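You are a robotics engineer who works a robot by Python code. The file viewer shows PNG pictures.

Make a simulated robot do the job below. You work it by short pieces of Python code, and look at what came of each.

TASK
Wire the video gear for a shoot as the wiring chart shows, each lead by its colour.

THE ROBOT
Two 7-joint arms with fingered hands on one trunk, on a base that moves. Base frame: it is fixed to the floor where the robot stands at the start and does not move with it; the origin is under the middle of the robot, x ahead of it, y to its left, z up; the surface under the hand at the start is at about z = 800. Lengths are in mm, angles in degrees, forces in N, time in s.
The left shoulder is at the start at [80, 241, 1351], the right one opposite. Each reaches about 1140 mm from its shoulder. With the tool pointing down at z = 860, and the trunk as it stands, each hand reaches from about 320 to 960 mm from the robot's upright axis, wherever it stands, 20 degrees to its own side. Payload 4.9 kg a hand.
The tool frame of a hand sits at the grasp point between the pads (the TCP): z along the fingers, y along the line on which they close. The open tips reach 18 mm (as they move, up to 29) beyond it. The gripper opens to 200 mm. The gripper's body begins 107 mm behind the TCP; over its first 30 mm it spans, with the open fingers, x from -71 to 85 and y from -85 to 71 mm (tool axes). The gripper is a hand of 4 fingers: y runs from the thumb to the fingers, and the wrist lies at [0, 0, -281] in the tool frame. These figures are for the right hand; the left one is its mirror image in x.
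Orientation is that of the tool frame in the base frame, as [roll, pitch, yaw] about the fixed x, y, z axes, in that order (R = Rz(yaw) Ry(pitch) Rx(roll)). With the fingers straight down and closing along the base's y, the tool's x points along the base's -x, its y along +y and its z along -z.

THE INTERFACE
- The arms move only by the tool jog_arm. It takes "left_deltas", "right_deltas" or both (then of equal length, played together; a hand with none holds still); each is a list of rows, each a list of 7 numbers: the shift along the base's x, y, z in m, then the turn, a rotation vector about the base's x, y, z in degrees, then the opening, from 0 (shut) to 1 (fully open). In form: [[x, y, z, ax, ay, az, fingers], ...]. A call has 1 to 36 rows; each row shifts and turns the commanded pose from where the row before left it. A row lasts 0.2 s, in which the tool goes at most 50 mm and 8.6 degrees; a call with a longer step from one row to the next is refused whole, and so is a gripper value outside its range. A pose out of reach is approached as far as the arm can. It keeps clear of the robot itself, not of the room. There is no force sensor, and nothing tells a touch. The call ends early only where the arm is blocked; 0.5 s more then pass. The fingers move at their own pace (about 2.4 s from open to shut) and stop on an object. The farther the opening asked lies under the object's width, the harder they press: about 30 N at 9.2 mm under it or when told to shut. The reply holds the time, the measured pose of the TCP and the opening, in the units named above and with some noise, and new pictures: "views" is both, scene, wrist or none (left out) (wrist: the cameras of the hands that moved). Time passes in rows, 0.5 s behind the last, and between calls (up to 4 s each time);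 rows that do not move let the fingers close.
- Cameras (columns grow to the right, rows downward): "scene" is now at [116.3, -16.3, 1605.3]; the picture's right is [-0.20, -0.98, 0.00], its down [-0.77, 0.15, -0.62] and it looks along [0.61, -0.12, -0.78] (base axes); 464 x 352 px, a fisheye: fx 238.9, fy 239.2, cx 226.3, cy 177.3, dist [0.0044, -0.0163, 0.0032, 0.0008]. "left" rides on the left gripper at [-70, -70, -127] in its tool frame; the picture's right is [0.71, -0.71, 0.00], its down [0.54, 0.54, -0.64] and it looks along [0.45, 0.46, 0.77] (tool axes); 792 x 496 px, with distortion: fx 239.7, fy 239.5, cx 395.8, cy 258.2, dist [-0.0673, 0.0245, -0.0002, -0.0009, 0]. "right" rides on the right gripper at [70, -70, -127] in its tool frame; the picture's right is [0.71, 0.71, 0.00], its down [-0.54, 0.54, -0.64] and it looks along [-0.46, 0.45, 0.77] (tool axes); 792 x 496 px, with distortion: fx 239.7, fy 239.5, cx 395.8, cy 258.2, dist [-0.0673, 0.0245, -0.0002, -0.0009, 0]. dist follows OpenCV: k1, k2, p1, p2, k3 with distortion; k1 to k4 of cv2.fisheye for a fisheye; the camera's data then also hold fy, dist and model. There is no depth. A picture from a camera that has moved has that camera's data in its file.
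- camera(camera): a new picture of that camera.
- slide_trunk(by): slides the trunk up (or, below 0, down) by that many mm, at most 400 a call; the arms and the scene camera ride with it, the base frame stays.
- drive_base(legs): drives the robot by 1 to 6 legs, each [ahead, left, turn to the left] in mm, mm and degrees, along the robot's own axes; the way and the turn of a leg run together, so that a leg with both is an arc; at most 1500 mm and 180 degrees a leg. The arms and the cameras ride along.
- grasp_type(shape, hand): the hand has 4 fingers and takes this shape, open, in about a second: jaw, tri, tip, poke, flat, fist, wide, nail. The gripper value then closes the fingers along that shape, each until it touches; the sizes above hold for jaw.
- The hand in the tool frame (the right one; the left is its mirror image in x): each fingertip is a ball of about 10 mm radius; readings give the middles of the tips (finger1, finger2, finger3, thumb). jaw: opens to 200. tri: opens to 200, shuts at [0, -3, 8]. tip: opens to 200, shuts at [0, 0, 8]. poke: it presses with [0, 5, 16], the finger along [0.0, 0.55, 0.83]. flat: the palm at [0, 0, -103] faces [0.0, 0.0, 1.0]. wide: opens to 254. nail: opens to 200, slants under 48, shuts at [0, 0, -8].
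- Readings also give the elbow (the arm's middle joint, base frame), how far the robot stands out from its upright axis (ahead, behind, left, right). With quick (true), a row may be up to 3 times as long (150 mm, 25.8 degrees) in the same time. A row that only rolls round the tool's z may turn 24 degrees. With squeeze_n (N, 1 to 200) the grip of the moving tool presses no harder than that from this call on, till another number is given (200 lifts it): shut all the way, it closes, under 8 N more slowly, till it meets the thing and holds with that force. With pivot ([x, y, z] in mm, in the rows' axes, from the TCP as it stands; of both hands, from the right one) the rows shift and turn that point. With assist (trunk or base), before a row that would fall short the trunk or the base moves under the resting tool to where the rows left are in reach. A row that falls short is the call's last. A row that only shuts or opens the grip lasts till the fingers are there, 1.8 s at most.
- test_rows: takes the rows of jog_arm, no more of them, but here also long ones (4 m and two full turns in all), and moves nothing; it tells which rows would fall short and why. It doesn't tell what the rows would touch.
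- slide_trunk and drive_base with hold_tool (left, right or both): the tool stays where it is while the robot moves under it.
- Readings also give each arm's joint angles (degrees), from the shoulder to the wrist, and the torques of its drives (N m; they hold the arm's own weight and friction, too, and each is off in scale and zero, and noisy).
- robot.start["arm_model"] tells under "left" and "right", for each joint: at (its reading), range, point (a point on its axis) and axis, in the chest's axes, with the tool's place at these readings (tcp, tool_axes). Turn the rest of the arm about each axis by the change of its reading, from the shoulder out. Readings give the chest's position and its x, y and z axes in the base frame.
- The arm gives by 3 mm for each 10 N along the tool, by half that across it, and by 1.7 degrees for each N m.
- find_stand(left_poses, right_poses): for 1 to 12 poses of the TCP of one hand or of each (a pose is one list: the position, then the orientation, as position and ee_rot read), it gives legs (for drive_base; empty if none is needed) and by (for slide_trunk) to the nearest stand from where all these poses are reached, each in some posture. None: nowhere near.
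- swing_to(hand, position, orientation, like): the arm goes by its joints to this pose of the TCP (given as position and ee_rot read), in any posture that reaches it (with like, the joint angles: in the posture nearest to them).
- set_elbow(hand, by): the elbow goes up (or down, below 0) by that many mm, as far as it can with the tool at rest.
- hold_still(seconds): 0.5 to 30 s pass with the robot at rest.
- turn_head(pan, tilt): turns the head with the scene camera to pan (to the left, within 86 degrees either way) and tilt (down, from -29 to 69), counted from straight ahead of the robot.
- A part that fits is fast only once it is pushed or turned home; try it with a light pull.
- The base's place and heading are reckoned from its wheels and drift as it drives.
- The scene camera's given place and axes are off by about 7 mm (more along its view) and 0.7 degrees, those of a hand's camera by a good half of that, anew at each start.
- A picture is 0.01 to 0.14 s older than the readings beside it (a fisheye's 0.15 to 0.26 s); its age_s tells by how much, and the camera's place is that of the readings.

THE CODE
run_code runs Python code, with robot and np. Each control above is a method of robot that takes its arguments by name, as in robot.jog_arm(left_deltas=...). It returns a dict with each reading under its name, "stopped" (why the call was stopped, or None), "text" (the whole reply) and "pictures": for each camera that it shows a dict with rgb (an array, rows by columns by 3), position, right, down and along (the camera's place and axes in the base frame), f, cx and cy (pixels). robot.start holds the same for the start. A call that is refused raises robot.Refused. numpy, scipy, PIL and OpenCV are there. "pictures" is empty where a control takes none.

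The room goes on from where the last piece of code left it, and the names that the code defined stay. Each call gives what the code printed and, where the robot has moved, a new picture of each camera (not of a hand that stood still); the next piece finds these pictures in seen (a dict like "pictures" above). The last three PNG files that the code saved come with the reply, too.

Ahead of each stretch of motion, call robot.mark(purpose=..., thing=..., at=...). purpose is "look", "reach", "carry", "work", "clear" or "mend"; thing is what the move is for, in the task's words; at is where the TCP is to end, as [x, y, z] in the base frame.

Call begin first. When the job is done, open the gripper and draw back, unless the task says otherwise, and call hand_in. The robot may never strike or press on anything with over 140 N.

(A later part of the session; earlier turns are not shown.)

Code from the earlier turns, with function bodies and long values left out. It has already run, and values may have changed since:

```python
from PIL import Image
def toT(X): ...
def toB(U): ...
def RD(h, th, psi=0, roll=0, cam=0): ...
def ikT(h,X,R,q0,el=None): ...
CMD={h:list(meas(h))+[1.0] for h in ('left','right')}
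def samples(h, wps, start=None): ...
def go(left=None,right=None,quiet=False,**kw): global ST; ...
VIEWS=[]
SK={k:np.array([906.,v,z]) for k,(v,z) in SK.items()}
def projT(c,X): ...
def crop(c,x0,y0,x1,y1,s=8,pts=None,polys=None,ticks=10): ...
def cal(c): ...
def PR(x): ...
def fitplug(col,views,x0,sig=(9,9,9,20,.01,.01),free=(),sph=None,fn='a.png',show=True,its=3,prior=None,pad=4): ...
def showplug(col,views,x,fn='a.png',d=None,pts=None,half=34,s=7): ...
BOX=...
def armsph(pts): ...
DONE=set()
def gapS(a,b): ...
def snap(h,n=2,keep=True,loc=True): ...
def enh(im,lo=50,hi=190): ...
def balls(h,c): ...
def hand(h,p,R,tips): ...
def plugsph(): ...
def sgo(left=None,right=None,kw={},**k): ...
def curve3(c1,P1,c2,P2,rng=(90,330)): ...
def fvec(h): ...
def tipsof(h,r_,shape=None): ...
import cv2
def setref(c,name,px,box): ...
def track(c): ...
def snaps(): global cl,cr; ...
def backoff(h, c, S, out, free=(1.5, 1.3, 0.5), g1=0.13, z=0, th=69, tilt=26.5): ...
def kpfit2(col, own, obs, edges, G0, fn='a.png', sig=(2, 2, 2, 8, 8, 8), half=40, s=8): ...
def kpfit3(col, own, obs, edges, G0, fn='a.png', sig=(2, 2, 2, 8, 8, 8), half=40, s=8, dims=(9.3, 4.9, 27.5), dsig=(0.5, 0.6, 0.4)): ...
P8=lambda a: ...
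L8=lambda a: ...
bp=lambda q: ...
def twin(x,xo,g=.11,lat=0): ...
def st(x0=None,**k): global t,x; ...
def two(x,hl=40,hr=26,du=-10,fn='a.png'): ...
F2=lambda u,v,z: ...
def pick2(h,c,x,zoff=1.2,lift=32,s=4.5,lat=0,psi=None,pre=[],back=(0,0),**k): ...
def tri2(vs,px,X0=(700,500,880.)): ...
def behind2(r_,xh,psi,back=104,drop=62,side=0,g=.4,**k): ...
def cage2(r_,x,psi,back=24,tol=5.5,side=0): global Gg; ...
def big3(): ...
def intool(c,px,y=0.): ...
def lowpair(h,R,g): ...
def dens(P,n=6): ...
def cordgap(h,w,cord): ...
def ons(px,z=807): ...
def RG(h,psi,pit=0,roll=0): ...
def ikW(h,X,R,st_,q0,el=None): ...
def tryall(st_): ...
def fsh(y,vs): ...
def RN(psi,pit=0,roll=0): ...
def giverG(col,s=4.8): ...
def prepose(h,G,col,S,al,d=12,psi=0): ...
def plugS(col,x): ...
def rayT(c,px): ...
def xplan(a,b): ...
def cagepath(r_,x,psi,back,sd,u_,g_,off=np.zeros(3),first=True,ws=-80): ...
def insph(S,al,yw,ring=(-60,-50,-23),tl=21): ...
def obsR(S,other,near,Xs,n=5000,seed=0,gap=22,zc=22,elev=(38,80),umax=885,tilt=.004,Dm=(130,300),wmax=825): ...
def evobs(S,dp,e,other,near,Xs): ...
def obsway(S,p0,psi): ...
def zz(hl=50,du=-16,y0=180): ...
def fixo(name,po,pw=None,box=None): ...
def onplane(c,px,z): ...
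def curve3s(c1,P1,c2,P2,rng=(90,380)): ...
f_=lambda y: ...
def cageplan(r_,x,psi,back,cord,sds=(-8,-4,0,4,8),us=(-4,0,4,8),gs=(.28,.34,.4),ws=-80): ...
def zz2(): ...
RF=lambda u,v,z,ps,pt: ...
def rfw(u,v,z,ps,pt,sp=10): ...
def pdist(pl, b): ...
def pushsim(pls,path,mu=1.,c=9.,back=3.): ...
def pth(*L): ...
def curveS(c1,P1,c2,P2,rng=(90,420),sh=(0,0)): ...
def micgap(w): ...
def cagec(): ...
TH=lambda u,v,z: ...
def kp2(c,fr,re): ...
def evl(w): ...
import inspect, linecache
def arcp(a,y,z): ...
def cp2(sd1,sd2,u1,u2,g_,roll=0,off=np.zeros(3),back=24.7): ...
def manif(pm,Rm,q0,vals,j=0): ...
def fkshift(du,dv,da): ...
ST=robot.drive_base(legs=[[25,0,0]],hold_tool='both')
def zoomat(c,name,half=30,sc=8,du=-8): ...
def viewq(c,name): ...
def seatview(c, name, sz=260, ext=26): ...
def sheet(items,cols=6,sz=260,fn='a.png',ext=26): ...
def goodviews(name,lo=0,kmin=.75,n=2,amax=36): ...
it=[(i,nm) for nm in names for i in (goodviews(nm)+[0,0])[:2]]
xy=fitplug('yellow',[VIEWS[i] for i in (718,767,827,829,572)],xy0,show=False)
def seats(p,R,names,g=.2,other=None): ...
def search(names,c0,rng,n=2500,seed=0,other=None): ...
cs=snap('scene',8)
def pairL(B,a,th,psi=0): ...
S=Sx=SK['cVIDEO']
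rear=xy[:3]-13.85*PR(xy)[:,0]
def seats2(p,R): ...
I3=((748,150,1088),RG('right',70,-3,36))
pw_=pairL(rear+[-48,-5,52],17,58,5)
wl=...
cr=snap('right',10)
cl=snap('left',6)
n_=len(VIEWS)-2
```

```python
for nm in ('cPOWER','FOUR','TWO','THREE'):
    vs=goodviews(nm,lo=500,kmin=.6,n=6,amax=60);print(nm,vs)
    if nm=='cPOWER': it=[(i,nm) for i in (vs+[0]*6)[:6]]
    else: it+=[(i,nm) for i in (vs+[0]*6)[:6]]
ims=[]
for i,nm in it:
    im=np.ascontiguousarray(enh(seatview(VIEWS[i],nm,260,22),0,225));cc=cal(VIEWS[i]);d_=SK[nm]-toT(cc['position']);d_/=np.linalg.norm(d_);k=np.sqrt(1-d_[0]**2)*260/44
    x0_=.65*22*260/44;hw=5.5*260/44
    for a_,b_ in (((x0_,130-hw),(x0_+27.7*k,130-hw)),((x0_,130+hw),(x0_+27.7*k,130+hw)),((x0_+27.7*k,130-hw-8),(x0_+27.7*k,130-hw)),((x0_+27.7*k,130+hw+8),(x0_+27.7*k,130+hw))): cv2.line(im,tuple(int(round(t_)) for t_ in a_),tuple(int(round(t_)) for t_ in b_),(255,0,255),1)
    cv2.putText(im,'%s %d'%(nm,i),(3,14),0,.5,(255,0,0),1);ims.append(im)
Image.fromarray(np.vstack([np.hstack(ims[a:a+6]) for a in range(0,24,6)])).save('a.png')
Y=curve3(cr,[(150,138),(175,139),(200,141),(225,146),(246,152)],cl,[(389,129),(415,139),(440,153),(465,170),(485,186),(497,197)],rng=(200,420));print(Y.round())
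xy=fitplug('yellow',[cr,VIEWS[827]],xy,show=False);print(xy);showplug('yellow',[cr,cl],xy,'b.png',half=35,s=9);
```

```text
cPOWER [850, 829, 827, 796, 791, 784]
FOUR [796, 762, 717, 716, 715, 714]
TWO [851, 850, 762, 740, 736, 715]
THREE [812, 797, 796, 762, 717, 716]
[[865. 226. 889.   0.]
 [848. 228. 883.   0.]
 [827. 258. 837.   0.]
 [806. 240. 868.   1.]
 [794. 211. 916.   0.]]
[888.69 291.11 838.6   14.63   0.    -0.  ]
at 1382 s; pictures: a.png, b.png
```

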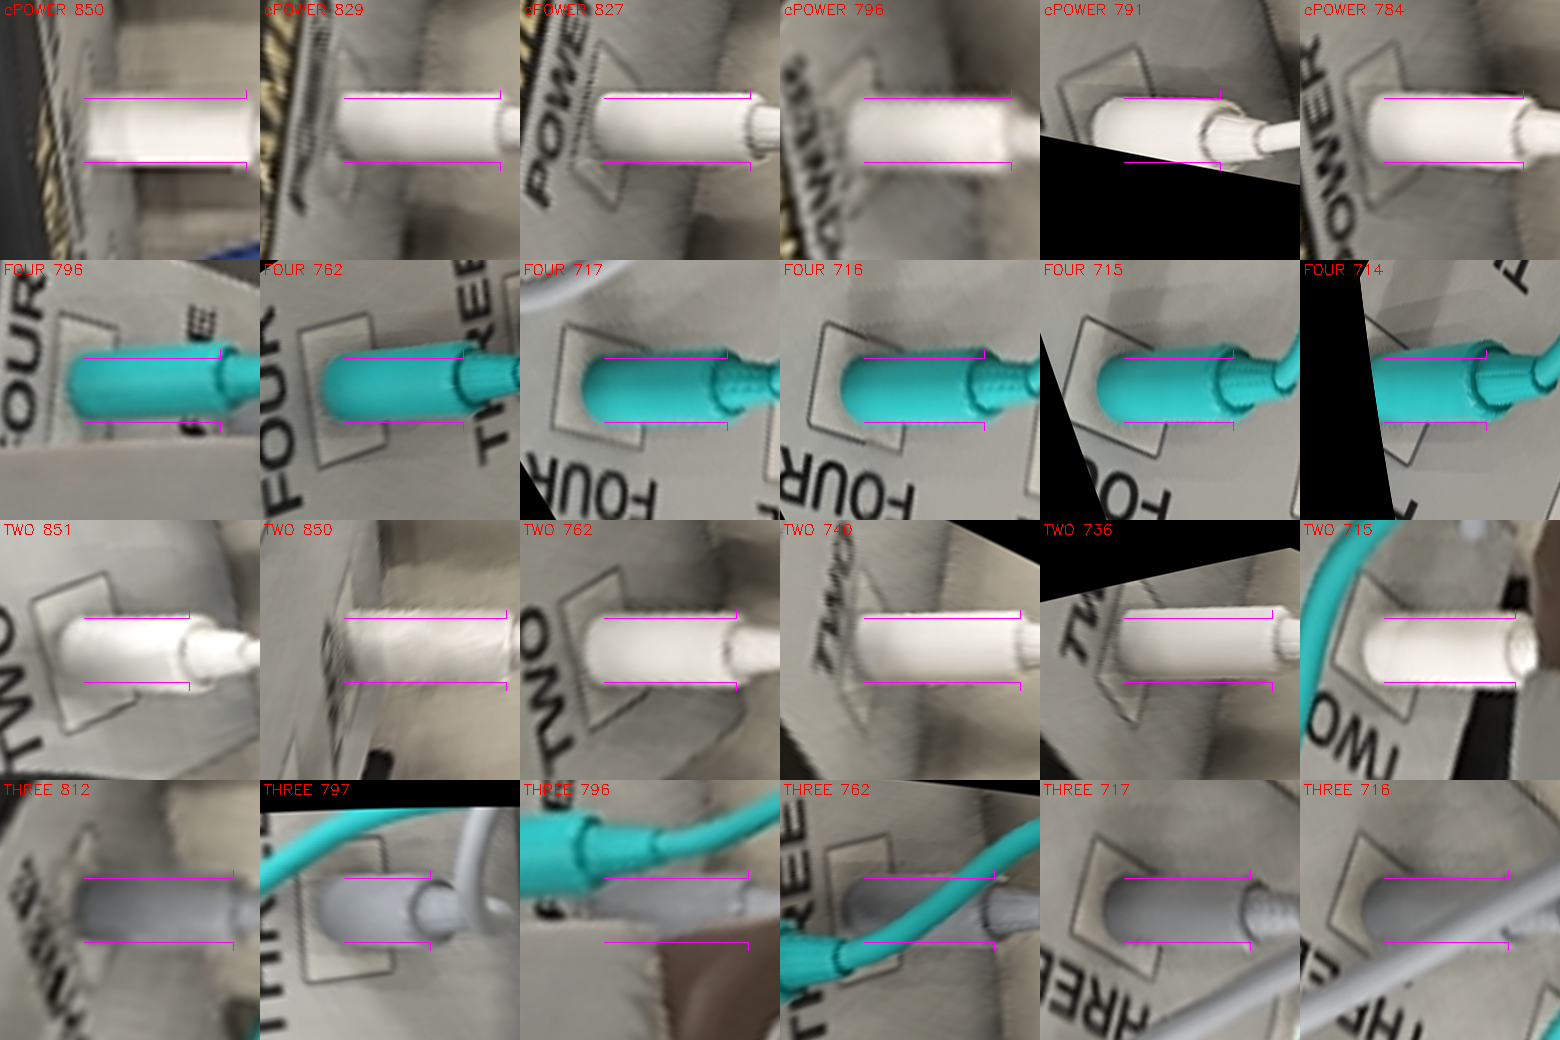

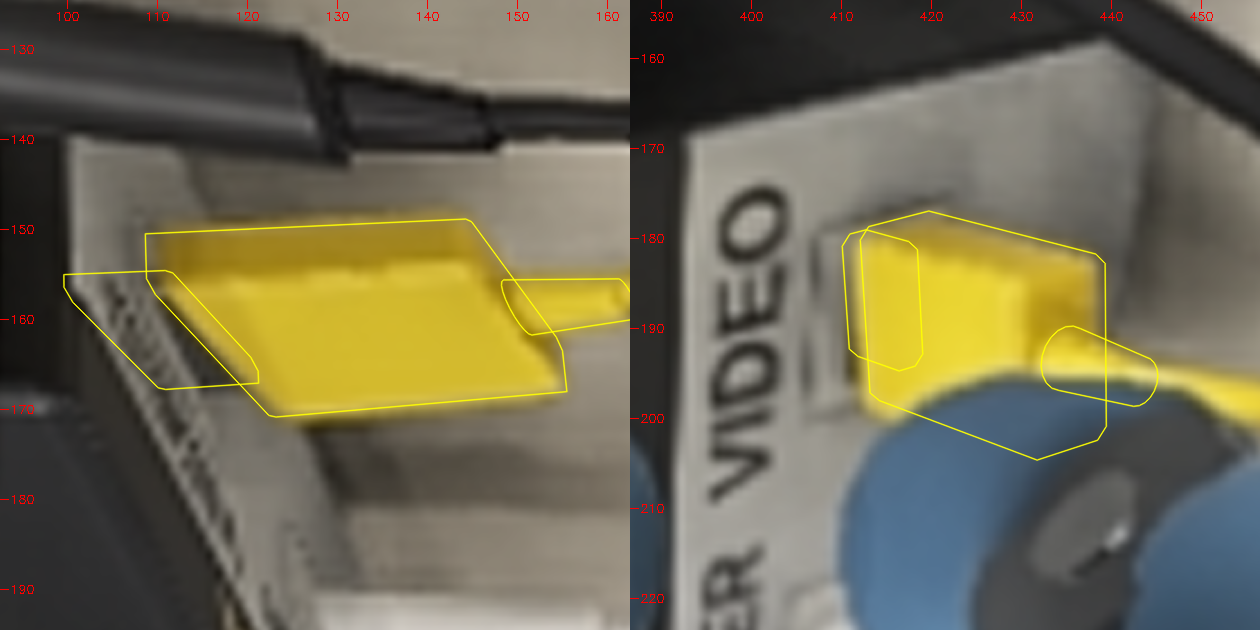

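```python
Yb=curve3(cl,[(389,129),(415,139),(440,153),(465,170),(485,186),(497,197)],cs,[(323,219),(320,222.5),(316,226),(308,231),(299,234.5),(290,236),(282,234),(275,226)],rng=(100,300));print(Yb.round())
Yw=curve3(cs,[(292,210.5),(288,217),(284.5,225),(282,233)],cl,[(430,245),(450,256),(470,263),(497,270),(560,285),(610,289)],rng=(750,1150));print(Yw.round())
WC=dens(np.array([[867,344,839],[850,342,834],[833,338,825],[803,323,812],[764,308,804.]]));BC=dens(Yb[:,:3]);print(projT(cal(cr),Yb[:,:3]).round())
for th in (62,56,50,45):
    o=[]
    for B_,ps_ in ((rear+[-16,-3,0],5),(S+[-36.6,0,0],0)):
        pp=pairL(B_,14.2,th,ps_);LS=hand('left',pp[0],pp[1],tipsof('left',10+100*pp[2]));o+=[gapS(LS,np.c_[BC[:,:3],np.full(len(BC),2.)])[0],gapS(LS,np.c_[WC[:,:3],np.full(len(WC),2.)])[0]]
    print(th,o)
```

```text
Traceback (most recent call last):
  File "code767", line 1, in <module>
    Yb=curve3(cl,[(389,129),(415,139),(440,153),(465,170),(485,186),(497,197)],cs,[(323,219),(320,222.5),(316,226),(308,231),(299,234.5),(290,236),(282,234),(275,226)],rng=(100,300));print(Yb.round())
  File "code155", line 3, in curve3
    c1=cal(c1);c2=cal(c2);P2=np.array(P2,float);Q=np.concatenate([np.linspace(a,b,30) for a,b in zip(P2[:-1],P2[1:])]);o_=toT(c1['position']);out=[]
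                  ~~~^^^^
  File "code16", line 7, in cal
    p,R=c['tcp'] if SRC=='tcp' else tcp_of(c)
        ~^^^^^^^
KeyError: 'tcp'
at 1382 s; pictures: none, as the robot has not moved
```

```python
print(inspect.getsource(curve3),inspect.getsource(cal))
_cal=cal
def cal(c): return c if 'tcp' not in c else _cal(c)
Yb=curve3(cl,[(389,129),(415,139),(440,153),(465,170),(485,186),(497,197)],cs,[(323,219),(320,222.5),(316,226),(308,231),(299,234.5),(290,236),(282,234),(275,226)],rng=(100,300));print(Yb.round())
WC=dens(np.array([[867,344,839],[850,342,834],[833,338,825],[803,323,812],[764,308,804.]]));BC=dens(Yb[:,:3]);print(projT(cal(cr),Yb[:,:3]).round())
for th in (62,56,50,45):
    o=[]
    for B_,ps_ in ((rear+[-16,-3,0],5),(S+[-36.6,0,0],0)):
        pp=pairL(B_,14.2,th,ps_);LS=hand('left',pp[0],pp[1],tipsof('left',10+100*pp[2]));o+=[gapS(LS,np.c_[BC[:,:3],np.full(len(BC),2.)])[0],gapS(LS,np.c_[WC[:,:3],np.full(len(WC),2.)])[0]]
    print(th,o)
```

```text
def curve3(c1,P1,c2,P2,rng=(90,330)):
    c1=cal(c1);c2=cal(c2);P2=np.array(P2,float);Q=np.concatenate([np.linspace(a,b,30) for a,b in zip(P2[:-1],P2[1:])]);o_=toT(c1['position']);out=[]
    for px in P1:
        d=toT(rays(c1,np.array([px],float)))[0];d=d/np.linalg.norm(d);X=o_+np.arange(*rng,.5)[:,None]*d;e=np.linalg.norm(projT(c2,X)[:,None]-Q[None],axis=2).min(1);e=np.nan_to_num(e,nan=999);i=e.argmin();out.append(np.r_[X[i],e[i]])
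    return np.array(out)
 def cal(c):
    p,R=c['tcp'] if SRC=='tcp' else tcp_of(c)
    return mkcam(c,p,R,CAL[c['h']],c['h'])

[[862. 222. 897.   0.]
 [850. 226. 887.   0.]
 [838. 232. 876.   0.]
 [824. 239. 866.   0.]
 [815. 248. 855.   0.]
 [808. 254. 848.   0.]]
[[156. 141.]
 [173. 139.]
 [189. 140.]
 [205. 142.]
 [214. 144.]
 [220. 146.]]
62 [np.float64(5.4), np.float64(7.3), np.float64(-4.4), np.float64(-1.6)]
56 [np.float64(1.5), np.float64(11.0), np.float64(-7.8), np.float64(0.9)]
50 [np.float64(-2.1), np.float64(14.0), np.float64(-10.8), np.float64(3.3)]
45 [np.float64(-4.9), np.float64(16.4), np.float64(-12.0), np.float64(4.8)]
at 1382 s; pictures: none, as the robot has not moved
```

```python
rear=xy[:3]-13.85*PR(xy)[:,0];rear[2]=839.3;off=cl['off']*[1,.8,.7]
w=[(*pairL(rear+[-27,-4.5,22]-off,17,60,2),14,4),(*pairL(rear+[-19,-4,.5]-off,17,61,0),8,4),(*pairL(rear+[-14.5,-3,.5]-off,14.6,61,0),4,3)]
robot.mark(purpose='mend',thing='yellow plug in CAMERA VIDEO, pushed home',at=toB(w[-1][0]+[12,10,0]).tolist())
sgo(left=w,skip=('wall',),plugs=2,kw=dict(quiet=True));T0=np.array(ST['left_joint torques'])
def lookY(x0):
    global cl,cr
    cl=snap('left',4);cr=snap('right',6);B_=balls('left',cl);i=np.argsort(B_[:,2])[:2];print((B_[i]-S).round(1),'F',fvec('left').round(1),'short' in ST['text']);two(x0,hl=44,hr=34,du=-16)
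lookY(xy);print(rear-S)
```

```text
{'l:cam': (19.5, 7, 18), 'l:hub': (21.8, 7, 1), 'l:plugs': (-4.5, 7, 36)} 8 rows
Traceback (most recent call last):
  File "code769", line 4, in <module>
    sgo(left=w,skip=('wall',),plugs=2,kw=dict(quiet=True));T0=np.array(ST['left_joint torques'])
    ~~~^^^^^^^^^^^^^^^^^^^^^^^^^^^^^^^^^^^^^^^^^^^^^^^^^^^
  File "code151", line 35, in sgo
    safe(left,right,**k);return go(left=left,right=right,**kw)
    ~~~~^^^^^^^^^^^^^^^^
  File "code151", line 33, in safe
    if bad: raise RuntimeError(str(bad))
            ^^^^^^^^^^^^^^^^^^^^^^^^^^^^
RuntimeError: {('l', 'plugs'): (-4.5, 7, 36)}
at 1382 s; pictures: scene
```

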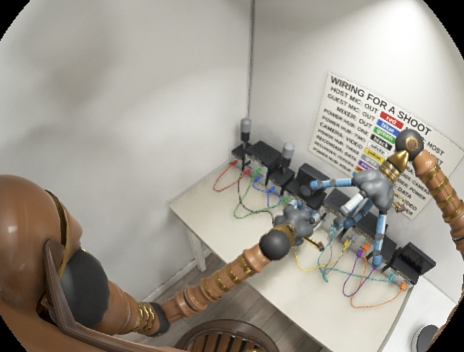

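```python
DONE.discard('cVIDEO')
sgo(left=w,skip=('wall',),plugs=2,kw=dict(quiet=True));T0=np.array(ST['left_joint torques'])
def lookY(x0):
    global cl,cr
    cl=snap('left',4);cr=snap('right',6);B_=balls('left',cl);i=np.argsort(B_[:,2])[:2];print((B_[i]-S).round(1),'F',fvec('left').round(1),'short' in ST['text']);two(x0,hl=44,hr=34,du=-16)
lookY(xy);print(rear-S)
```

```text
{'l:cam': (19.5, 7, 18), 'l:hub': (21.8, 7, 1), 'l:plugs': (10.2, 5, 7)} 8 rows
no sockets
left off [-0.35  2.42 -1.63] [0.64 0.09 0.39] 0 sockets
no sockets
right off [-2.62  0.46  0.43] [0.33 0.47 0.09] 0 sockets
[[-43.9 -22.5   3.9]
 [-45.    0.5   5.5]] F [-0. -0. -0.] False
[-30.4   -8.67  -0.15]
at 1384 s; pictures: scene, left, a.png
```

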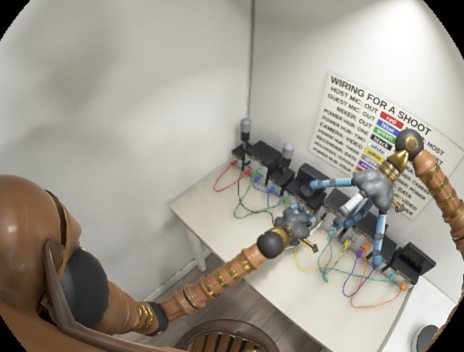

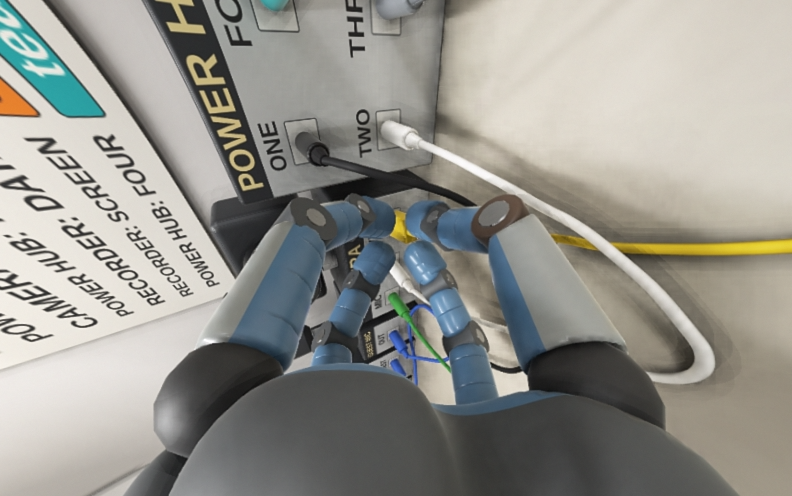

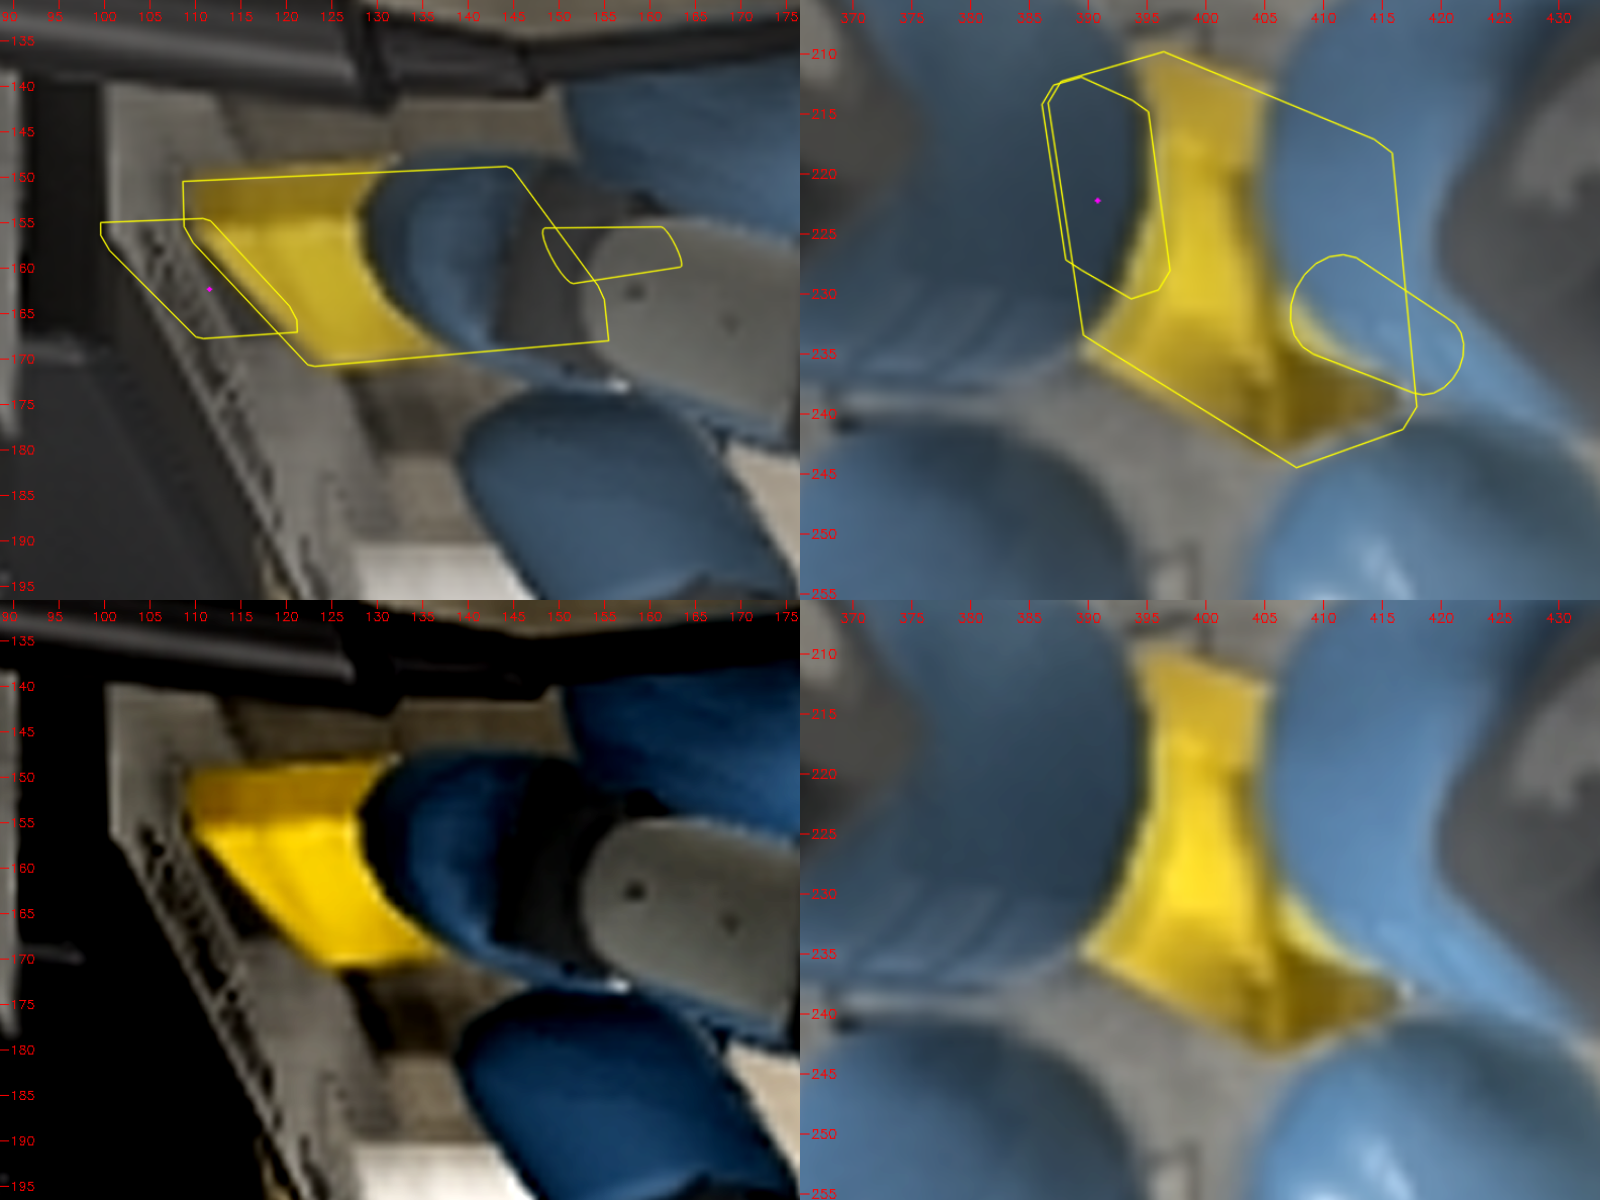

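```python
print(ST['left_fingertips'],ST['left_finger_gap'])
p,R,g=CMD['left'];go(left=[(p+[3.5,1.2,-2],R,None,2.5),(p+[6.5,6,-2.2],R,None,2.2),(p+[9,10.5,-2.2],R,None,2.2)],quiet=True);lookY(np.r_[S-[13.85,0,0],0,0,0])
```

```text
[[-15.2, 0.6, 4.8], [-0.3, 15.3, 5.6], [15.3, 0.5, 5.4], [-0.4, -16.3, 6.8]] 21.4
no sockets
left off [-0.9  -0.24 -1.98] [0.44 0.25 0.3 ] 0 sockets
no sockets
right off [-2.83  0.33  0.52] [0.36 0.41 0.09] 0 sockets
[[-36.2 -17.6  -2.5]
 [-37.1  11.7  -2.3]] F [-4.4 -2.  -0.8] False
at 1386 s; pictures: scene, left, a.png
```

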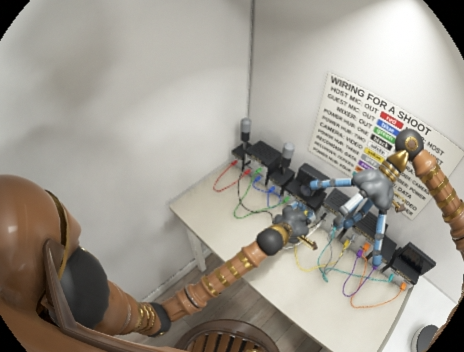

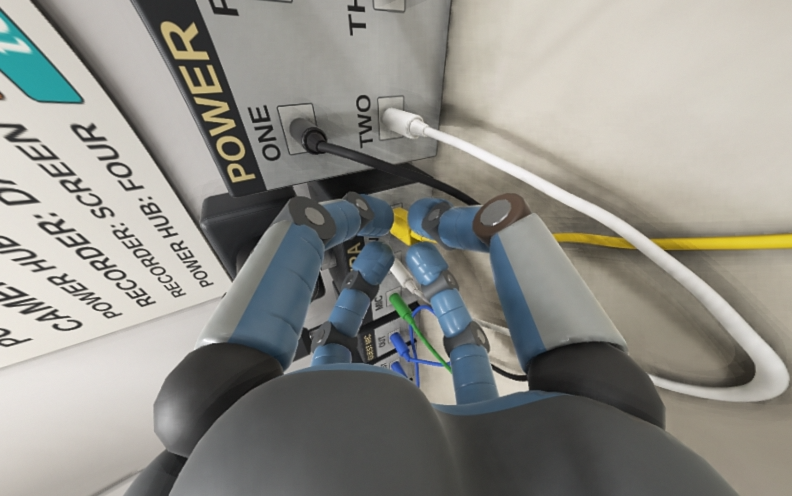

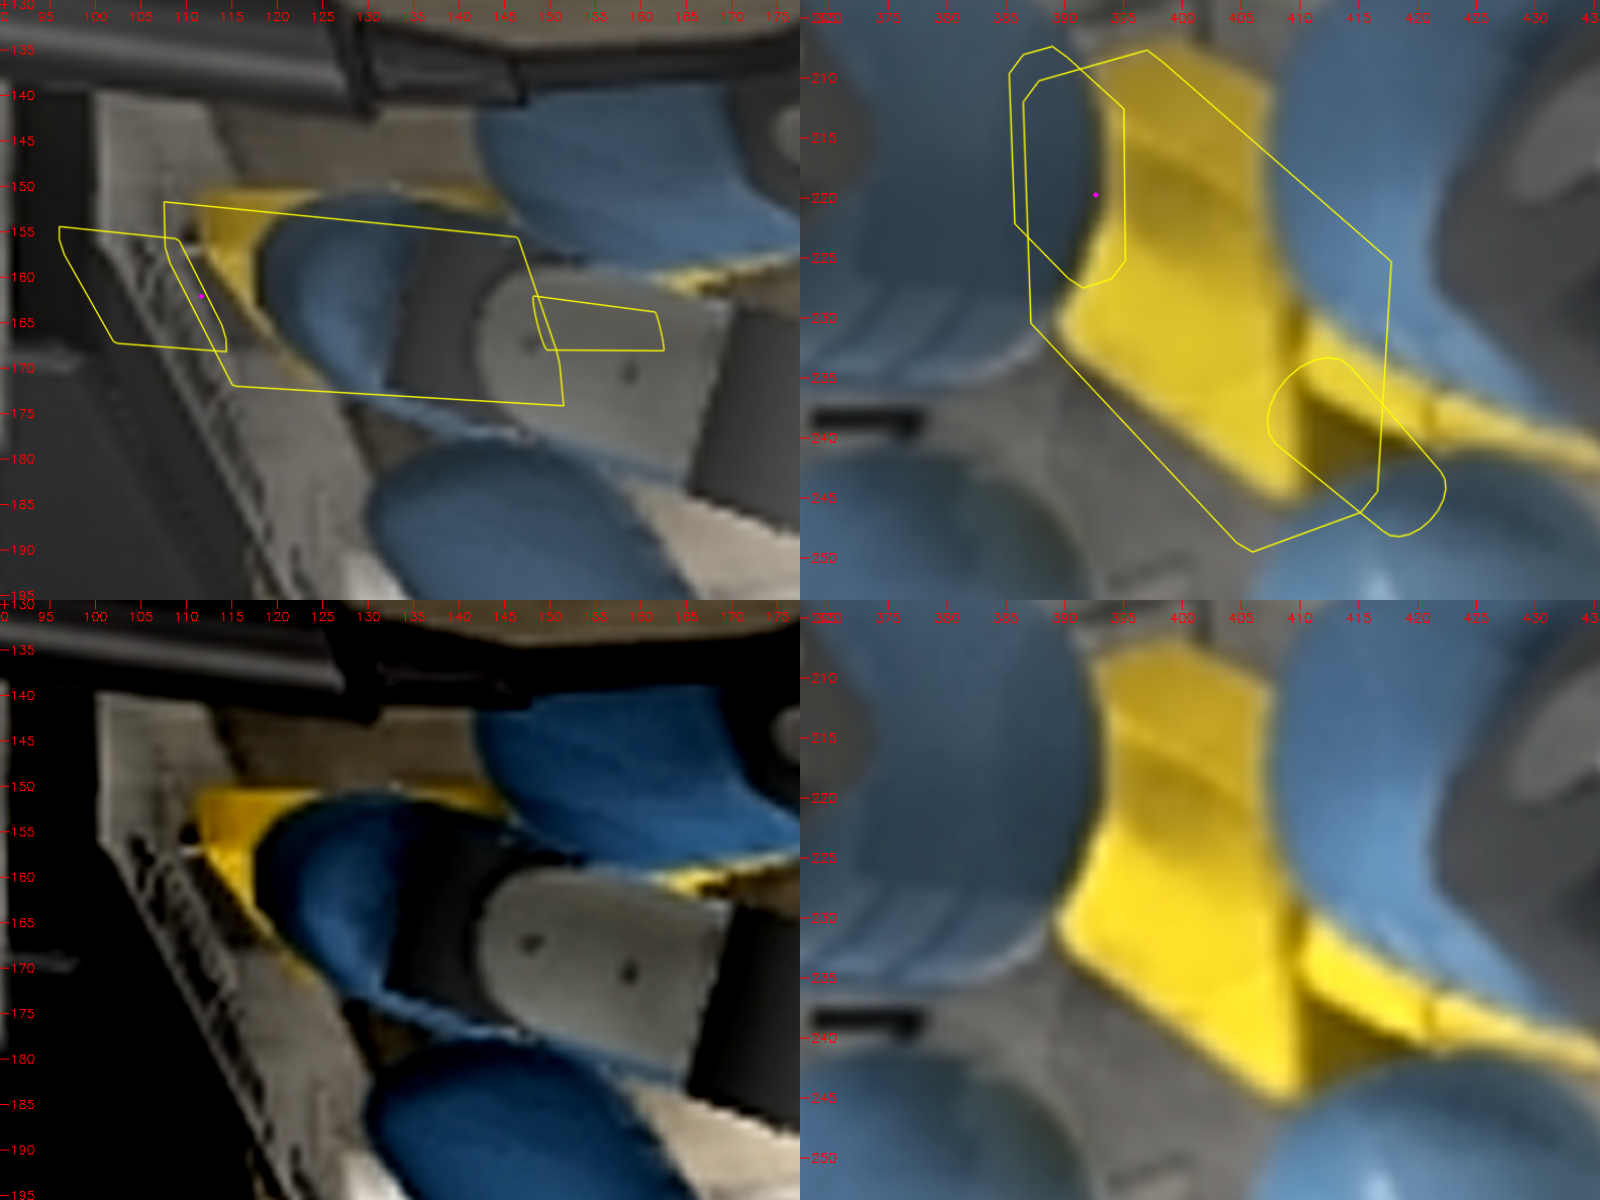

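```python
p,R,g=CMD['left'];go(left=[(p+[.5,2,2.6],R,None,2),(p+[2,4.5,2.8],R,None,1.8),(p+[5,5,2.8],R,None,2)],quiet=True);lookY(np.r_[S-[13.85,0,0],0,0,0]);print(ST['left_fingertips'])
```

```text
no sockets
left off [-4.03 -0.8  -1.7 ] [ 0.51  0.56 -0.07] 0 sockets
no sockets
right off [-3.05  0.61  0.07] [0.36 0.41 0.1 ] 0 sockets
[[-34.5 -13.2   0.5]
 [-33.6  15.7   1.2]] F [-13.5  -4.   -0.7] False
[[-19.6, -0.1, 7.6], [-0.1, 19.9, 8.4], [19.9, 0.0, 8.7], [0.1, -21.0, 8.1]]
at 1388 s; pictures: scene, left, a.png
```

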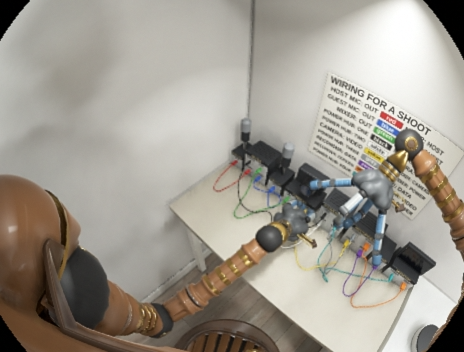

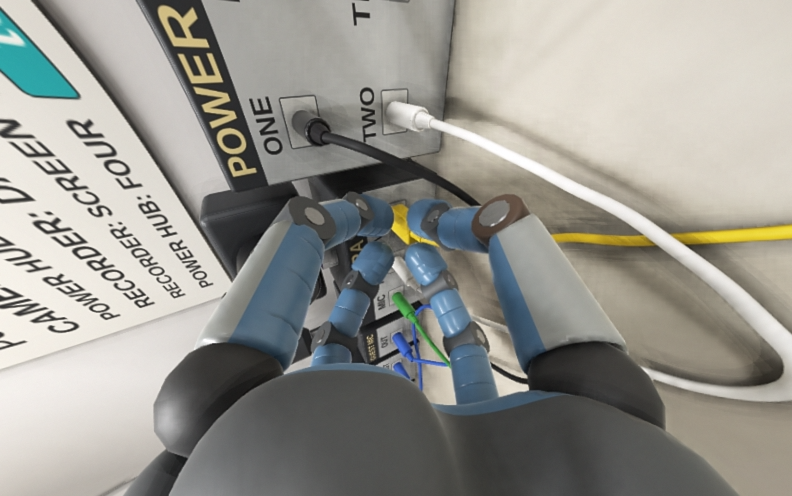

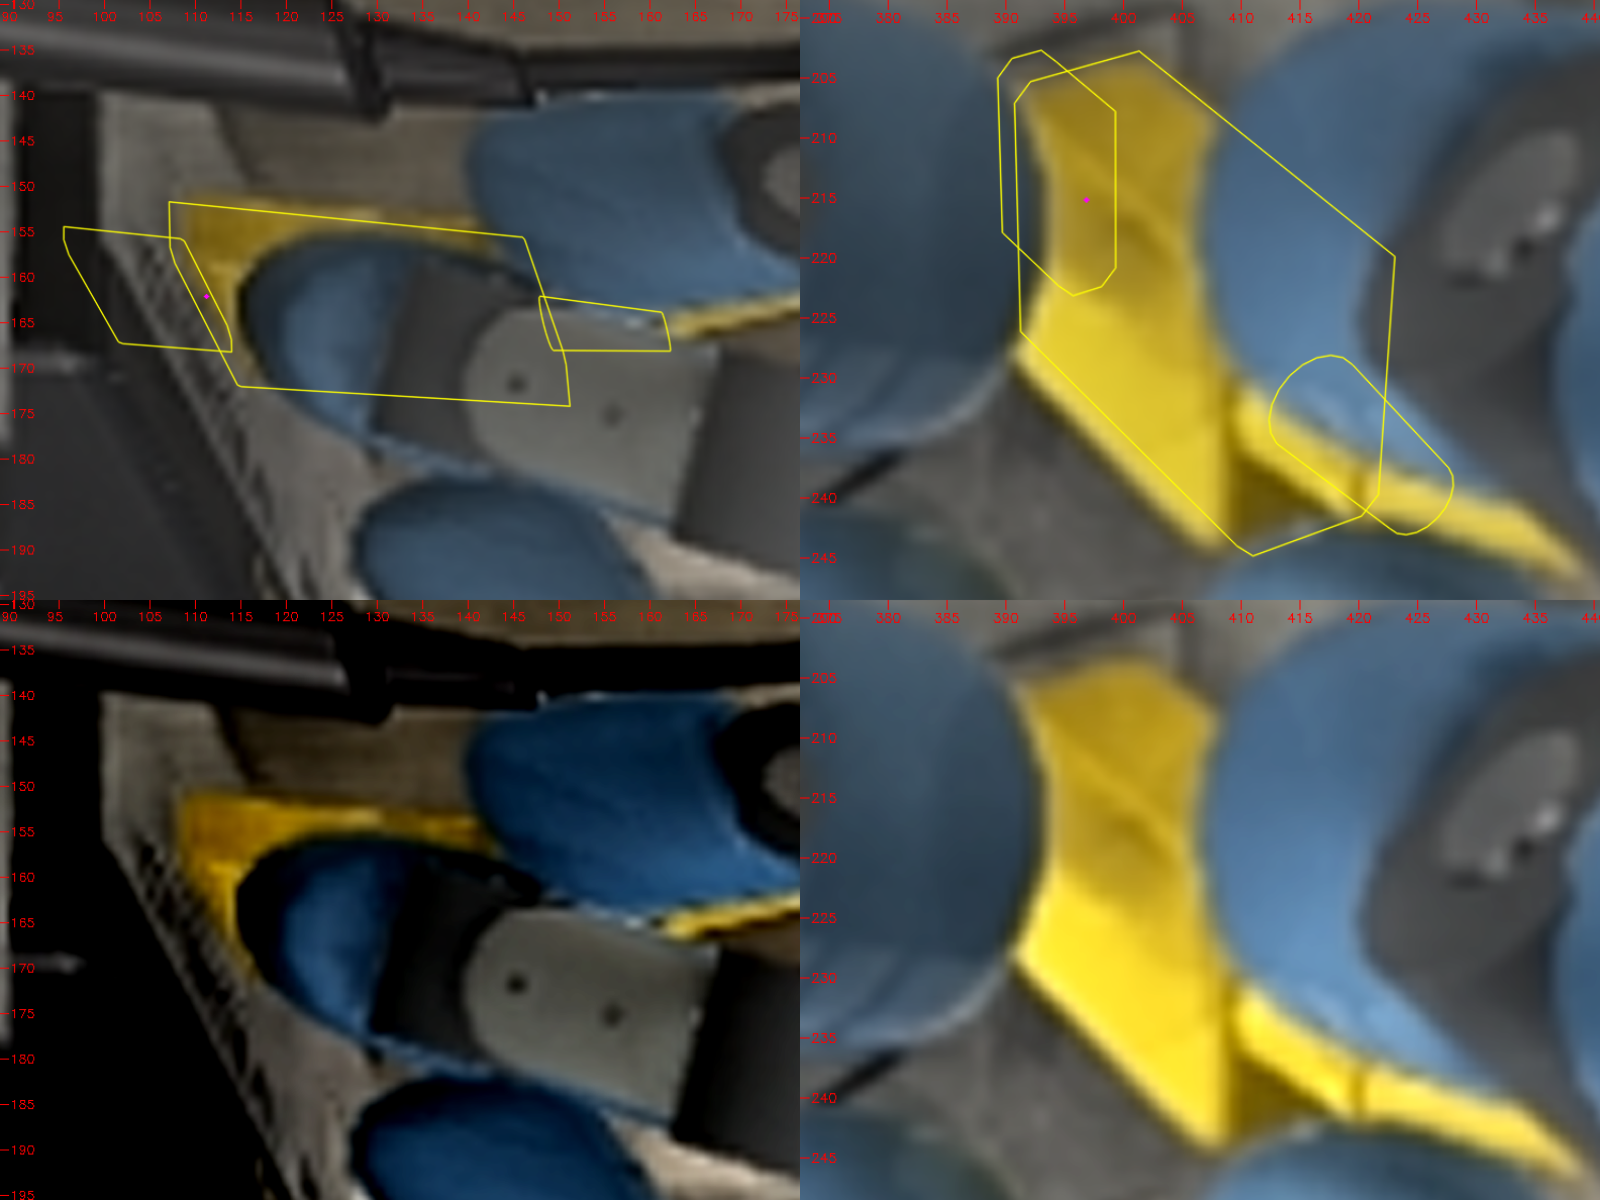

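```python
p,R,g=CMD['left'];go(left=[(p+[1,-.3,-1.2],R,None,1.5),(p+[3,-.5,-1.4],R,None,1.5)],quiet=True);lookY(np.r_[S-[13.85,0,0],0,0,0]);print(ST['left_fingertips'])
```

```text
no sockets
left off [-6.5  -0.27 -2.14] [ 0.51  0.75 -0.21] 0 sockets
no sockets
right off [-4.02  0.69  0.65] [0.35 0.32 0.05] 0 sockets
[[-34.1  15.8  -1.2]
 [-34.1 -12.7  -0.8]] F [-19.4  -4.4  -1.7] False
[[-19.6, -0.1, 7.6], [-0.1, 19.9, 8.4], [20.7, -0.7, 8.1], [0.1, -20.4, 7.8]]
at 1389 s; pictures: scene, a.png
```

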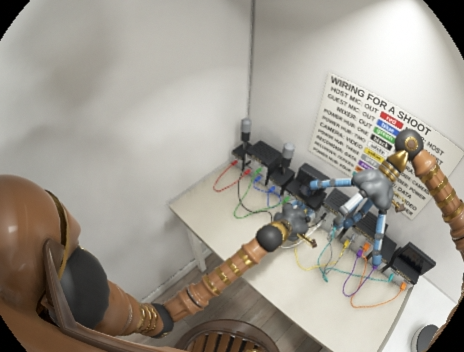

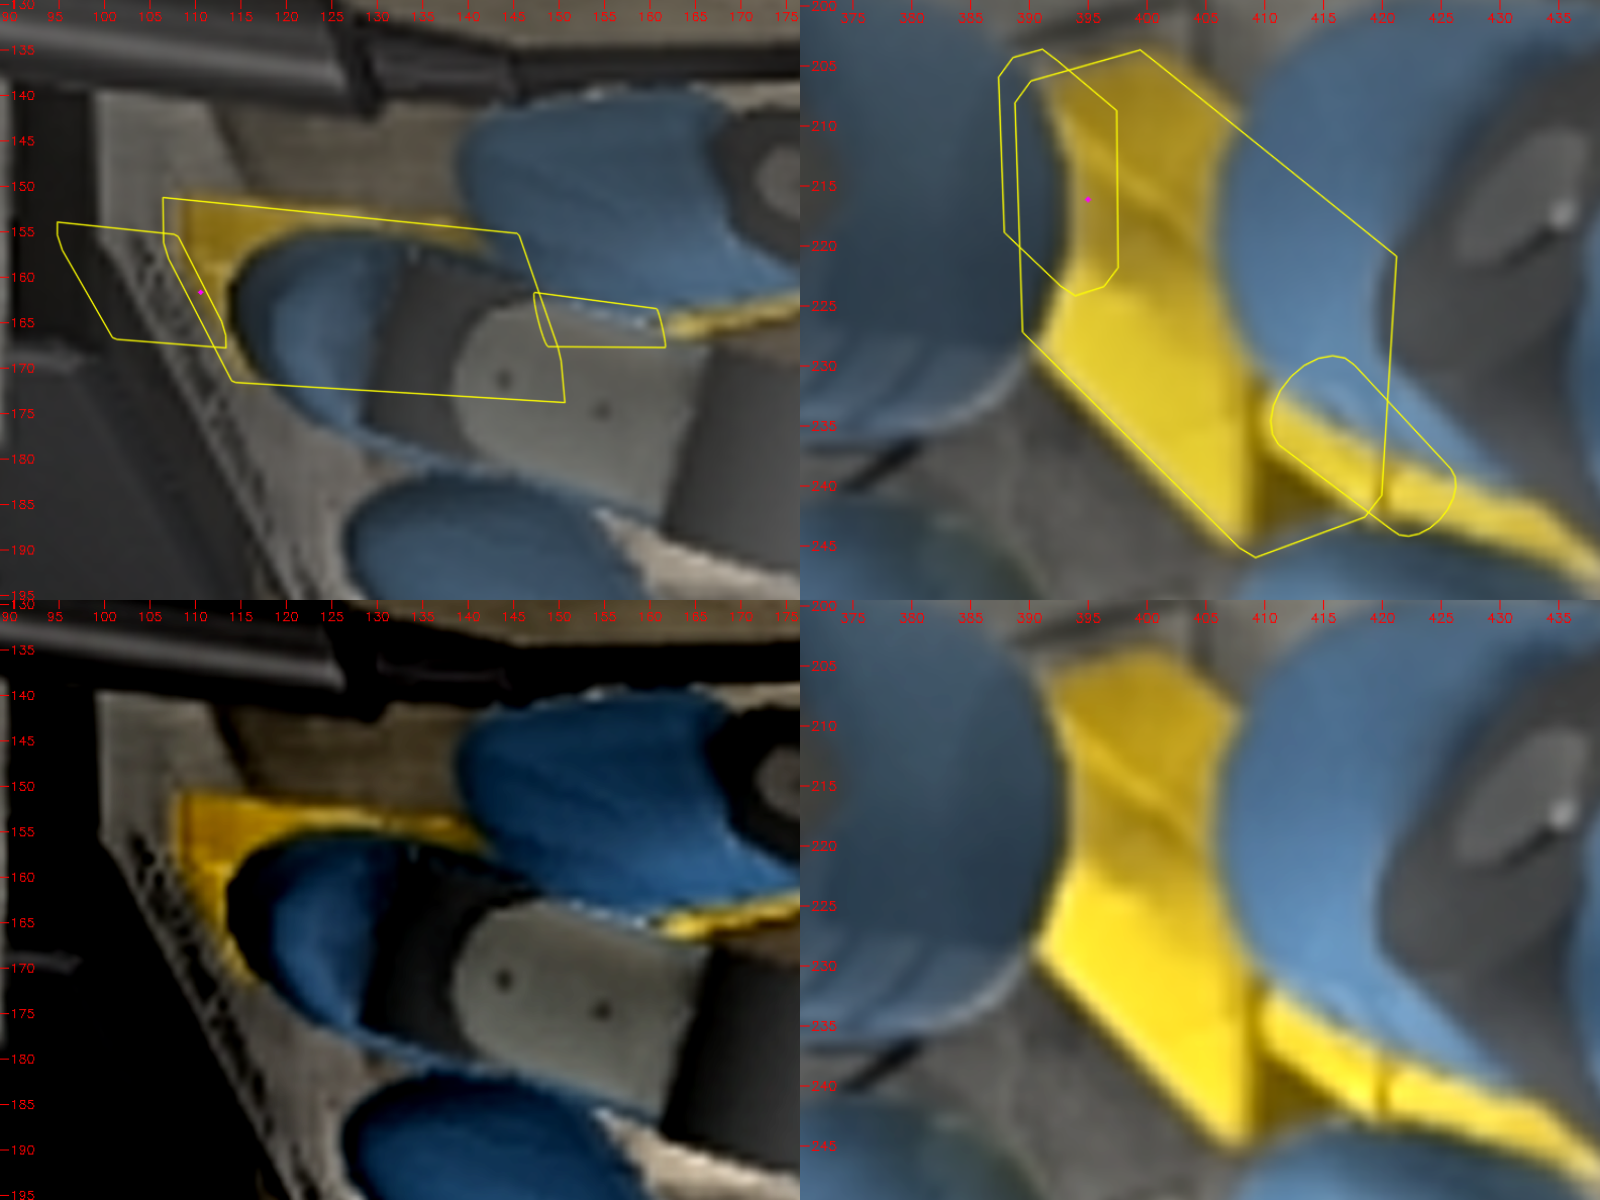

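```python
p,R,g=CMD['left'];w=[(p+[-8,-1,0],R,None,5),(p+[-20,-2,3],R,.14,7),(p+[-42,-6,50],R,.16,16)]
robot.mark(purpose='clear',thing='yellow plug, pushed home',at=toB(w[-1][0]).tolist())
sgo(left=w,skip=('wall',),plugs=2,kw=dict(quiet=True));DONE.add('cVIDEO');cr=snap('right',10);cl=snap('left',4);n_=len(VIEWS)-2
sheet([(n_,k) for k in ('cPOWER','cVIDEO','ONE','TWO','cMIC')]+[(n_+1,'cVIDEO')],cols=3,sz=460,fn='a.png')
L=[]
for i in range(0,len(VIEWS)):
    c=VIEWS[i]
    if c['h']=='scene' or 'sph' not in c: continue
    q_=viewq(c,'FOUR')
    if q_ and q_[2]>3 and q_[3]<45 and q_[1]>.8 and all(np.linalg.norm(toT(c['position'])-toT(VIEWS[j]['position']))>20 for j in L[-2:]): L.append(i)
print(L);L=L[::max(1,int(np.ceil(len(L)/24)))];sheet([(i,'FOUR') for i in L],fn='b.png')
```

```text
{'l:cam': (6.5, 0, 0), 'l:hub': (14.3, 0, 5), 'l:lens': (21.3, 0, 25), 'l:plugs': (9.1, 0, 40)} 8 rows
no sockets
right off [-2.7   1.01  0.24] [0.34 0.38 0.1 ] 0 sockets
no sockets
left off [-0.29  2.59 -1.06] [0.55 0.17 0.34] 0 sockets
[165, 166, 242, 253, 261, 262, 278, 297, 328, 501, 553, 554, 583, 586, 716, 717, 762, 794]
at 1391 s; pictures: scene, left, a.png, b.png
```

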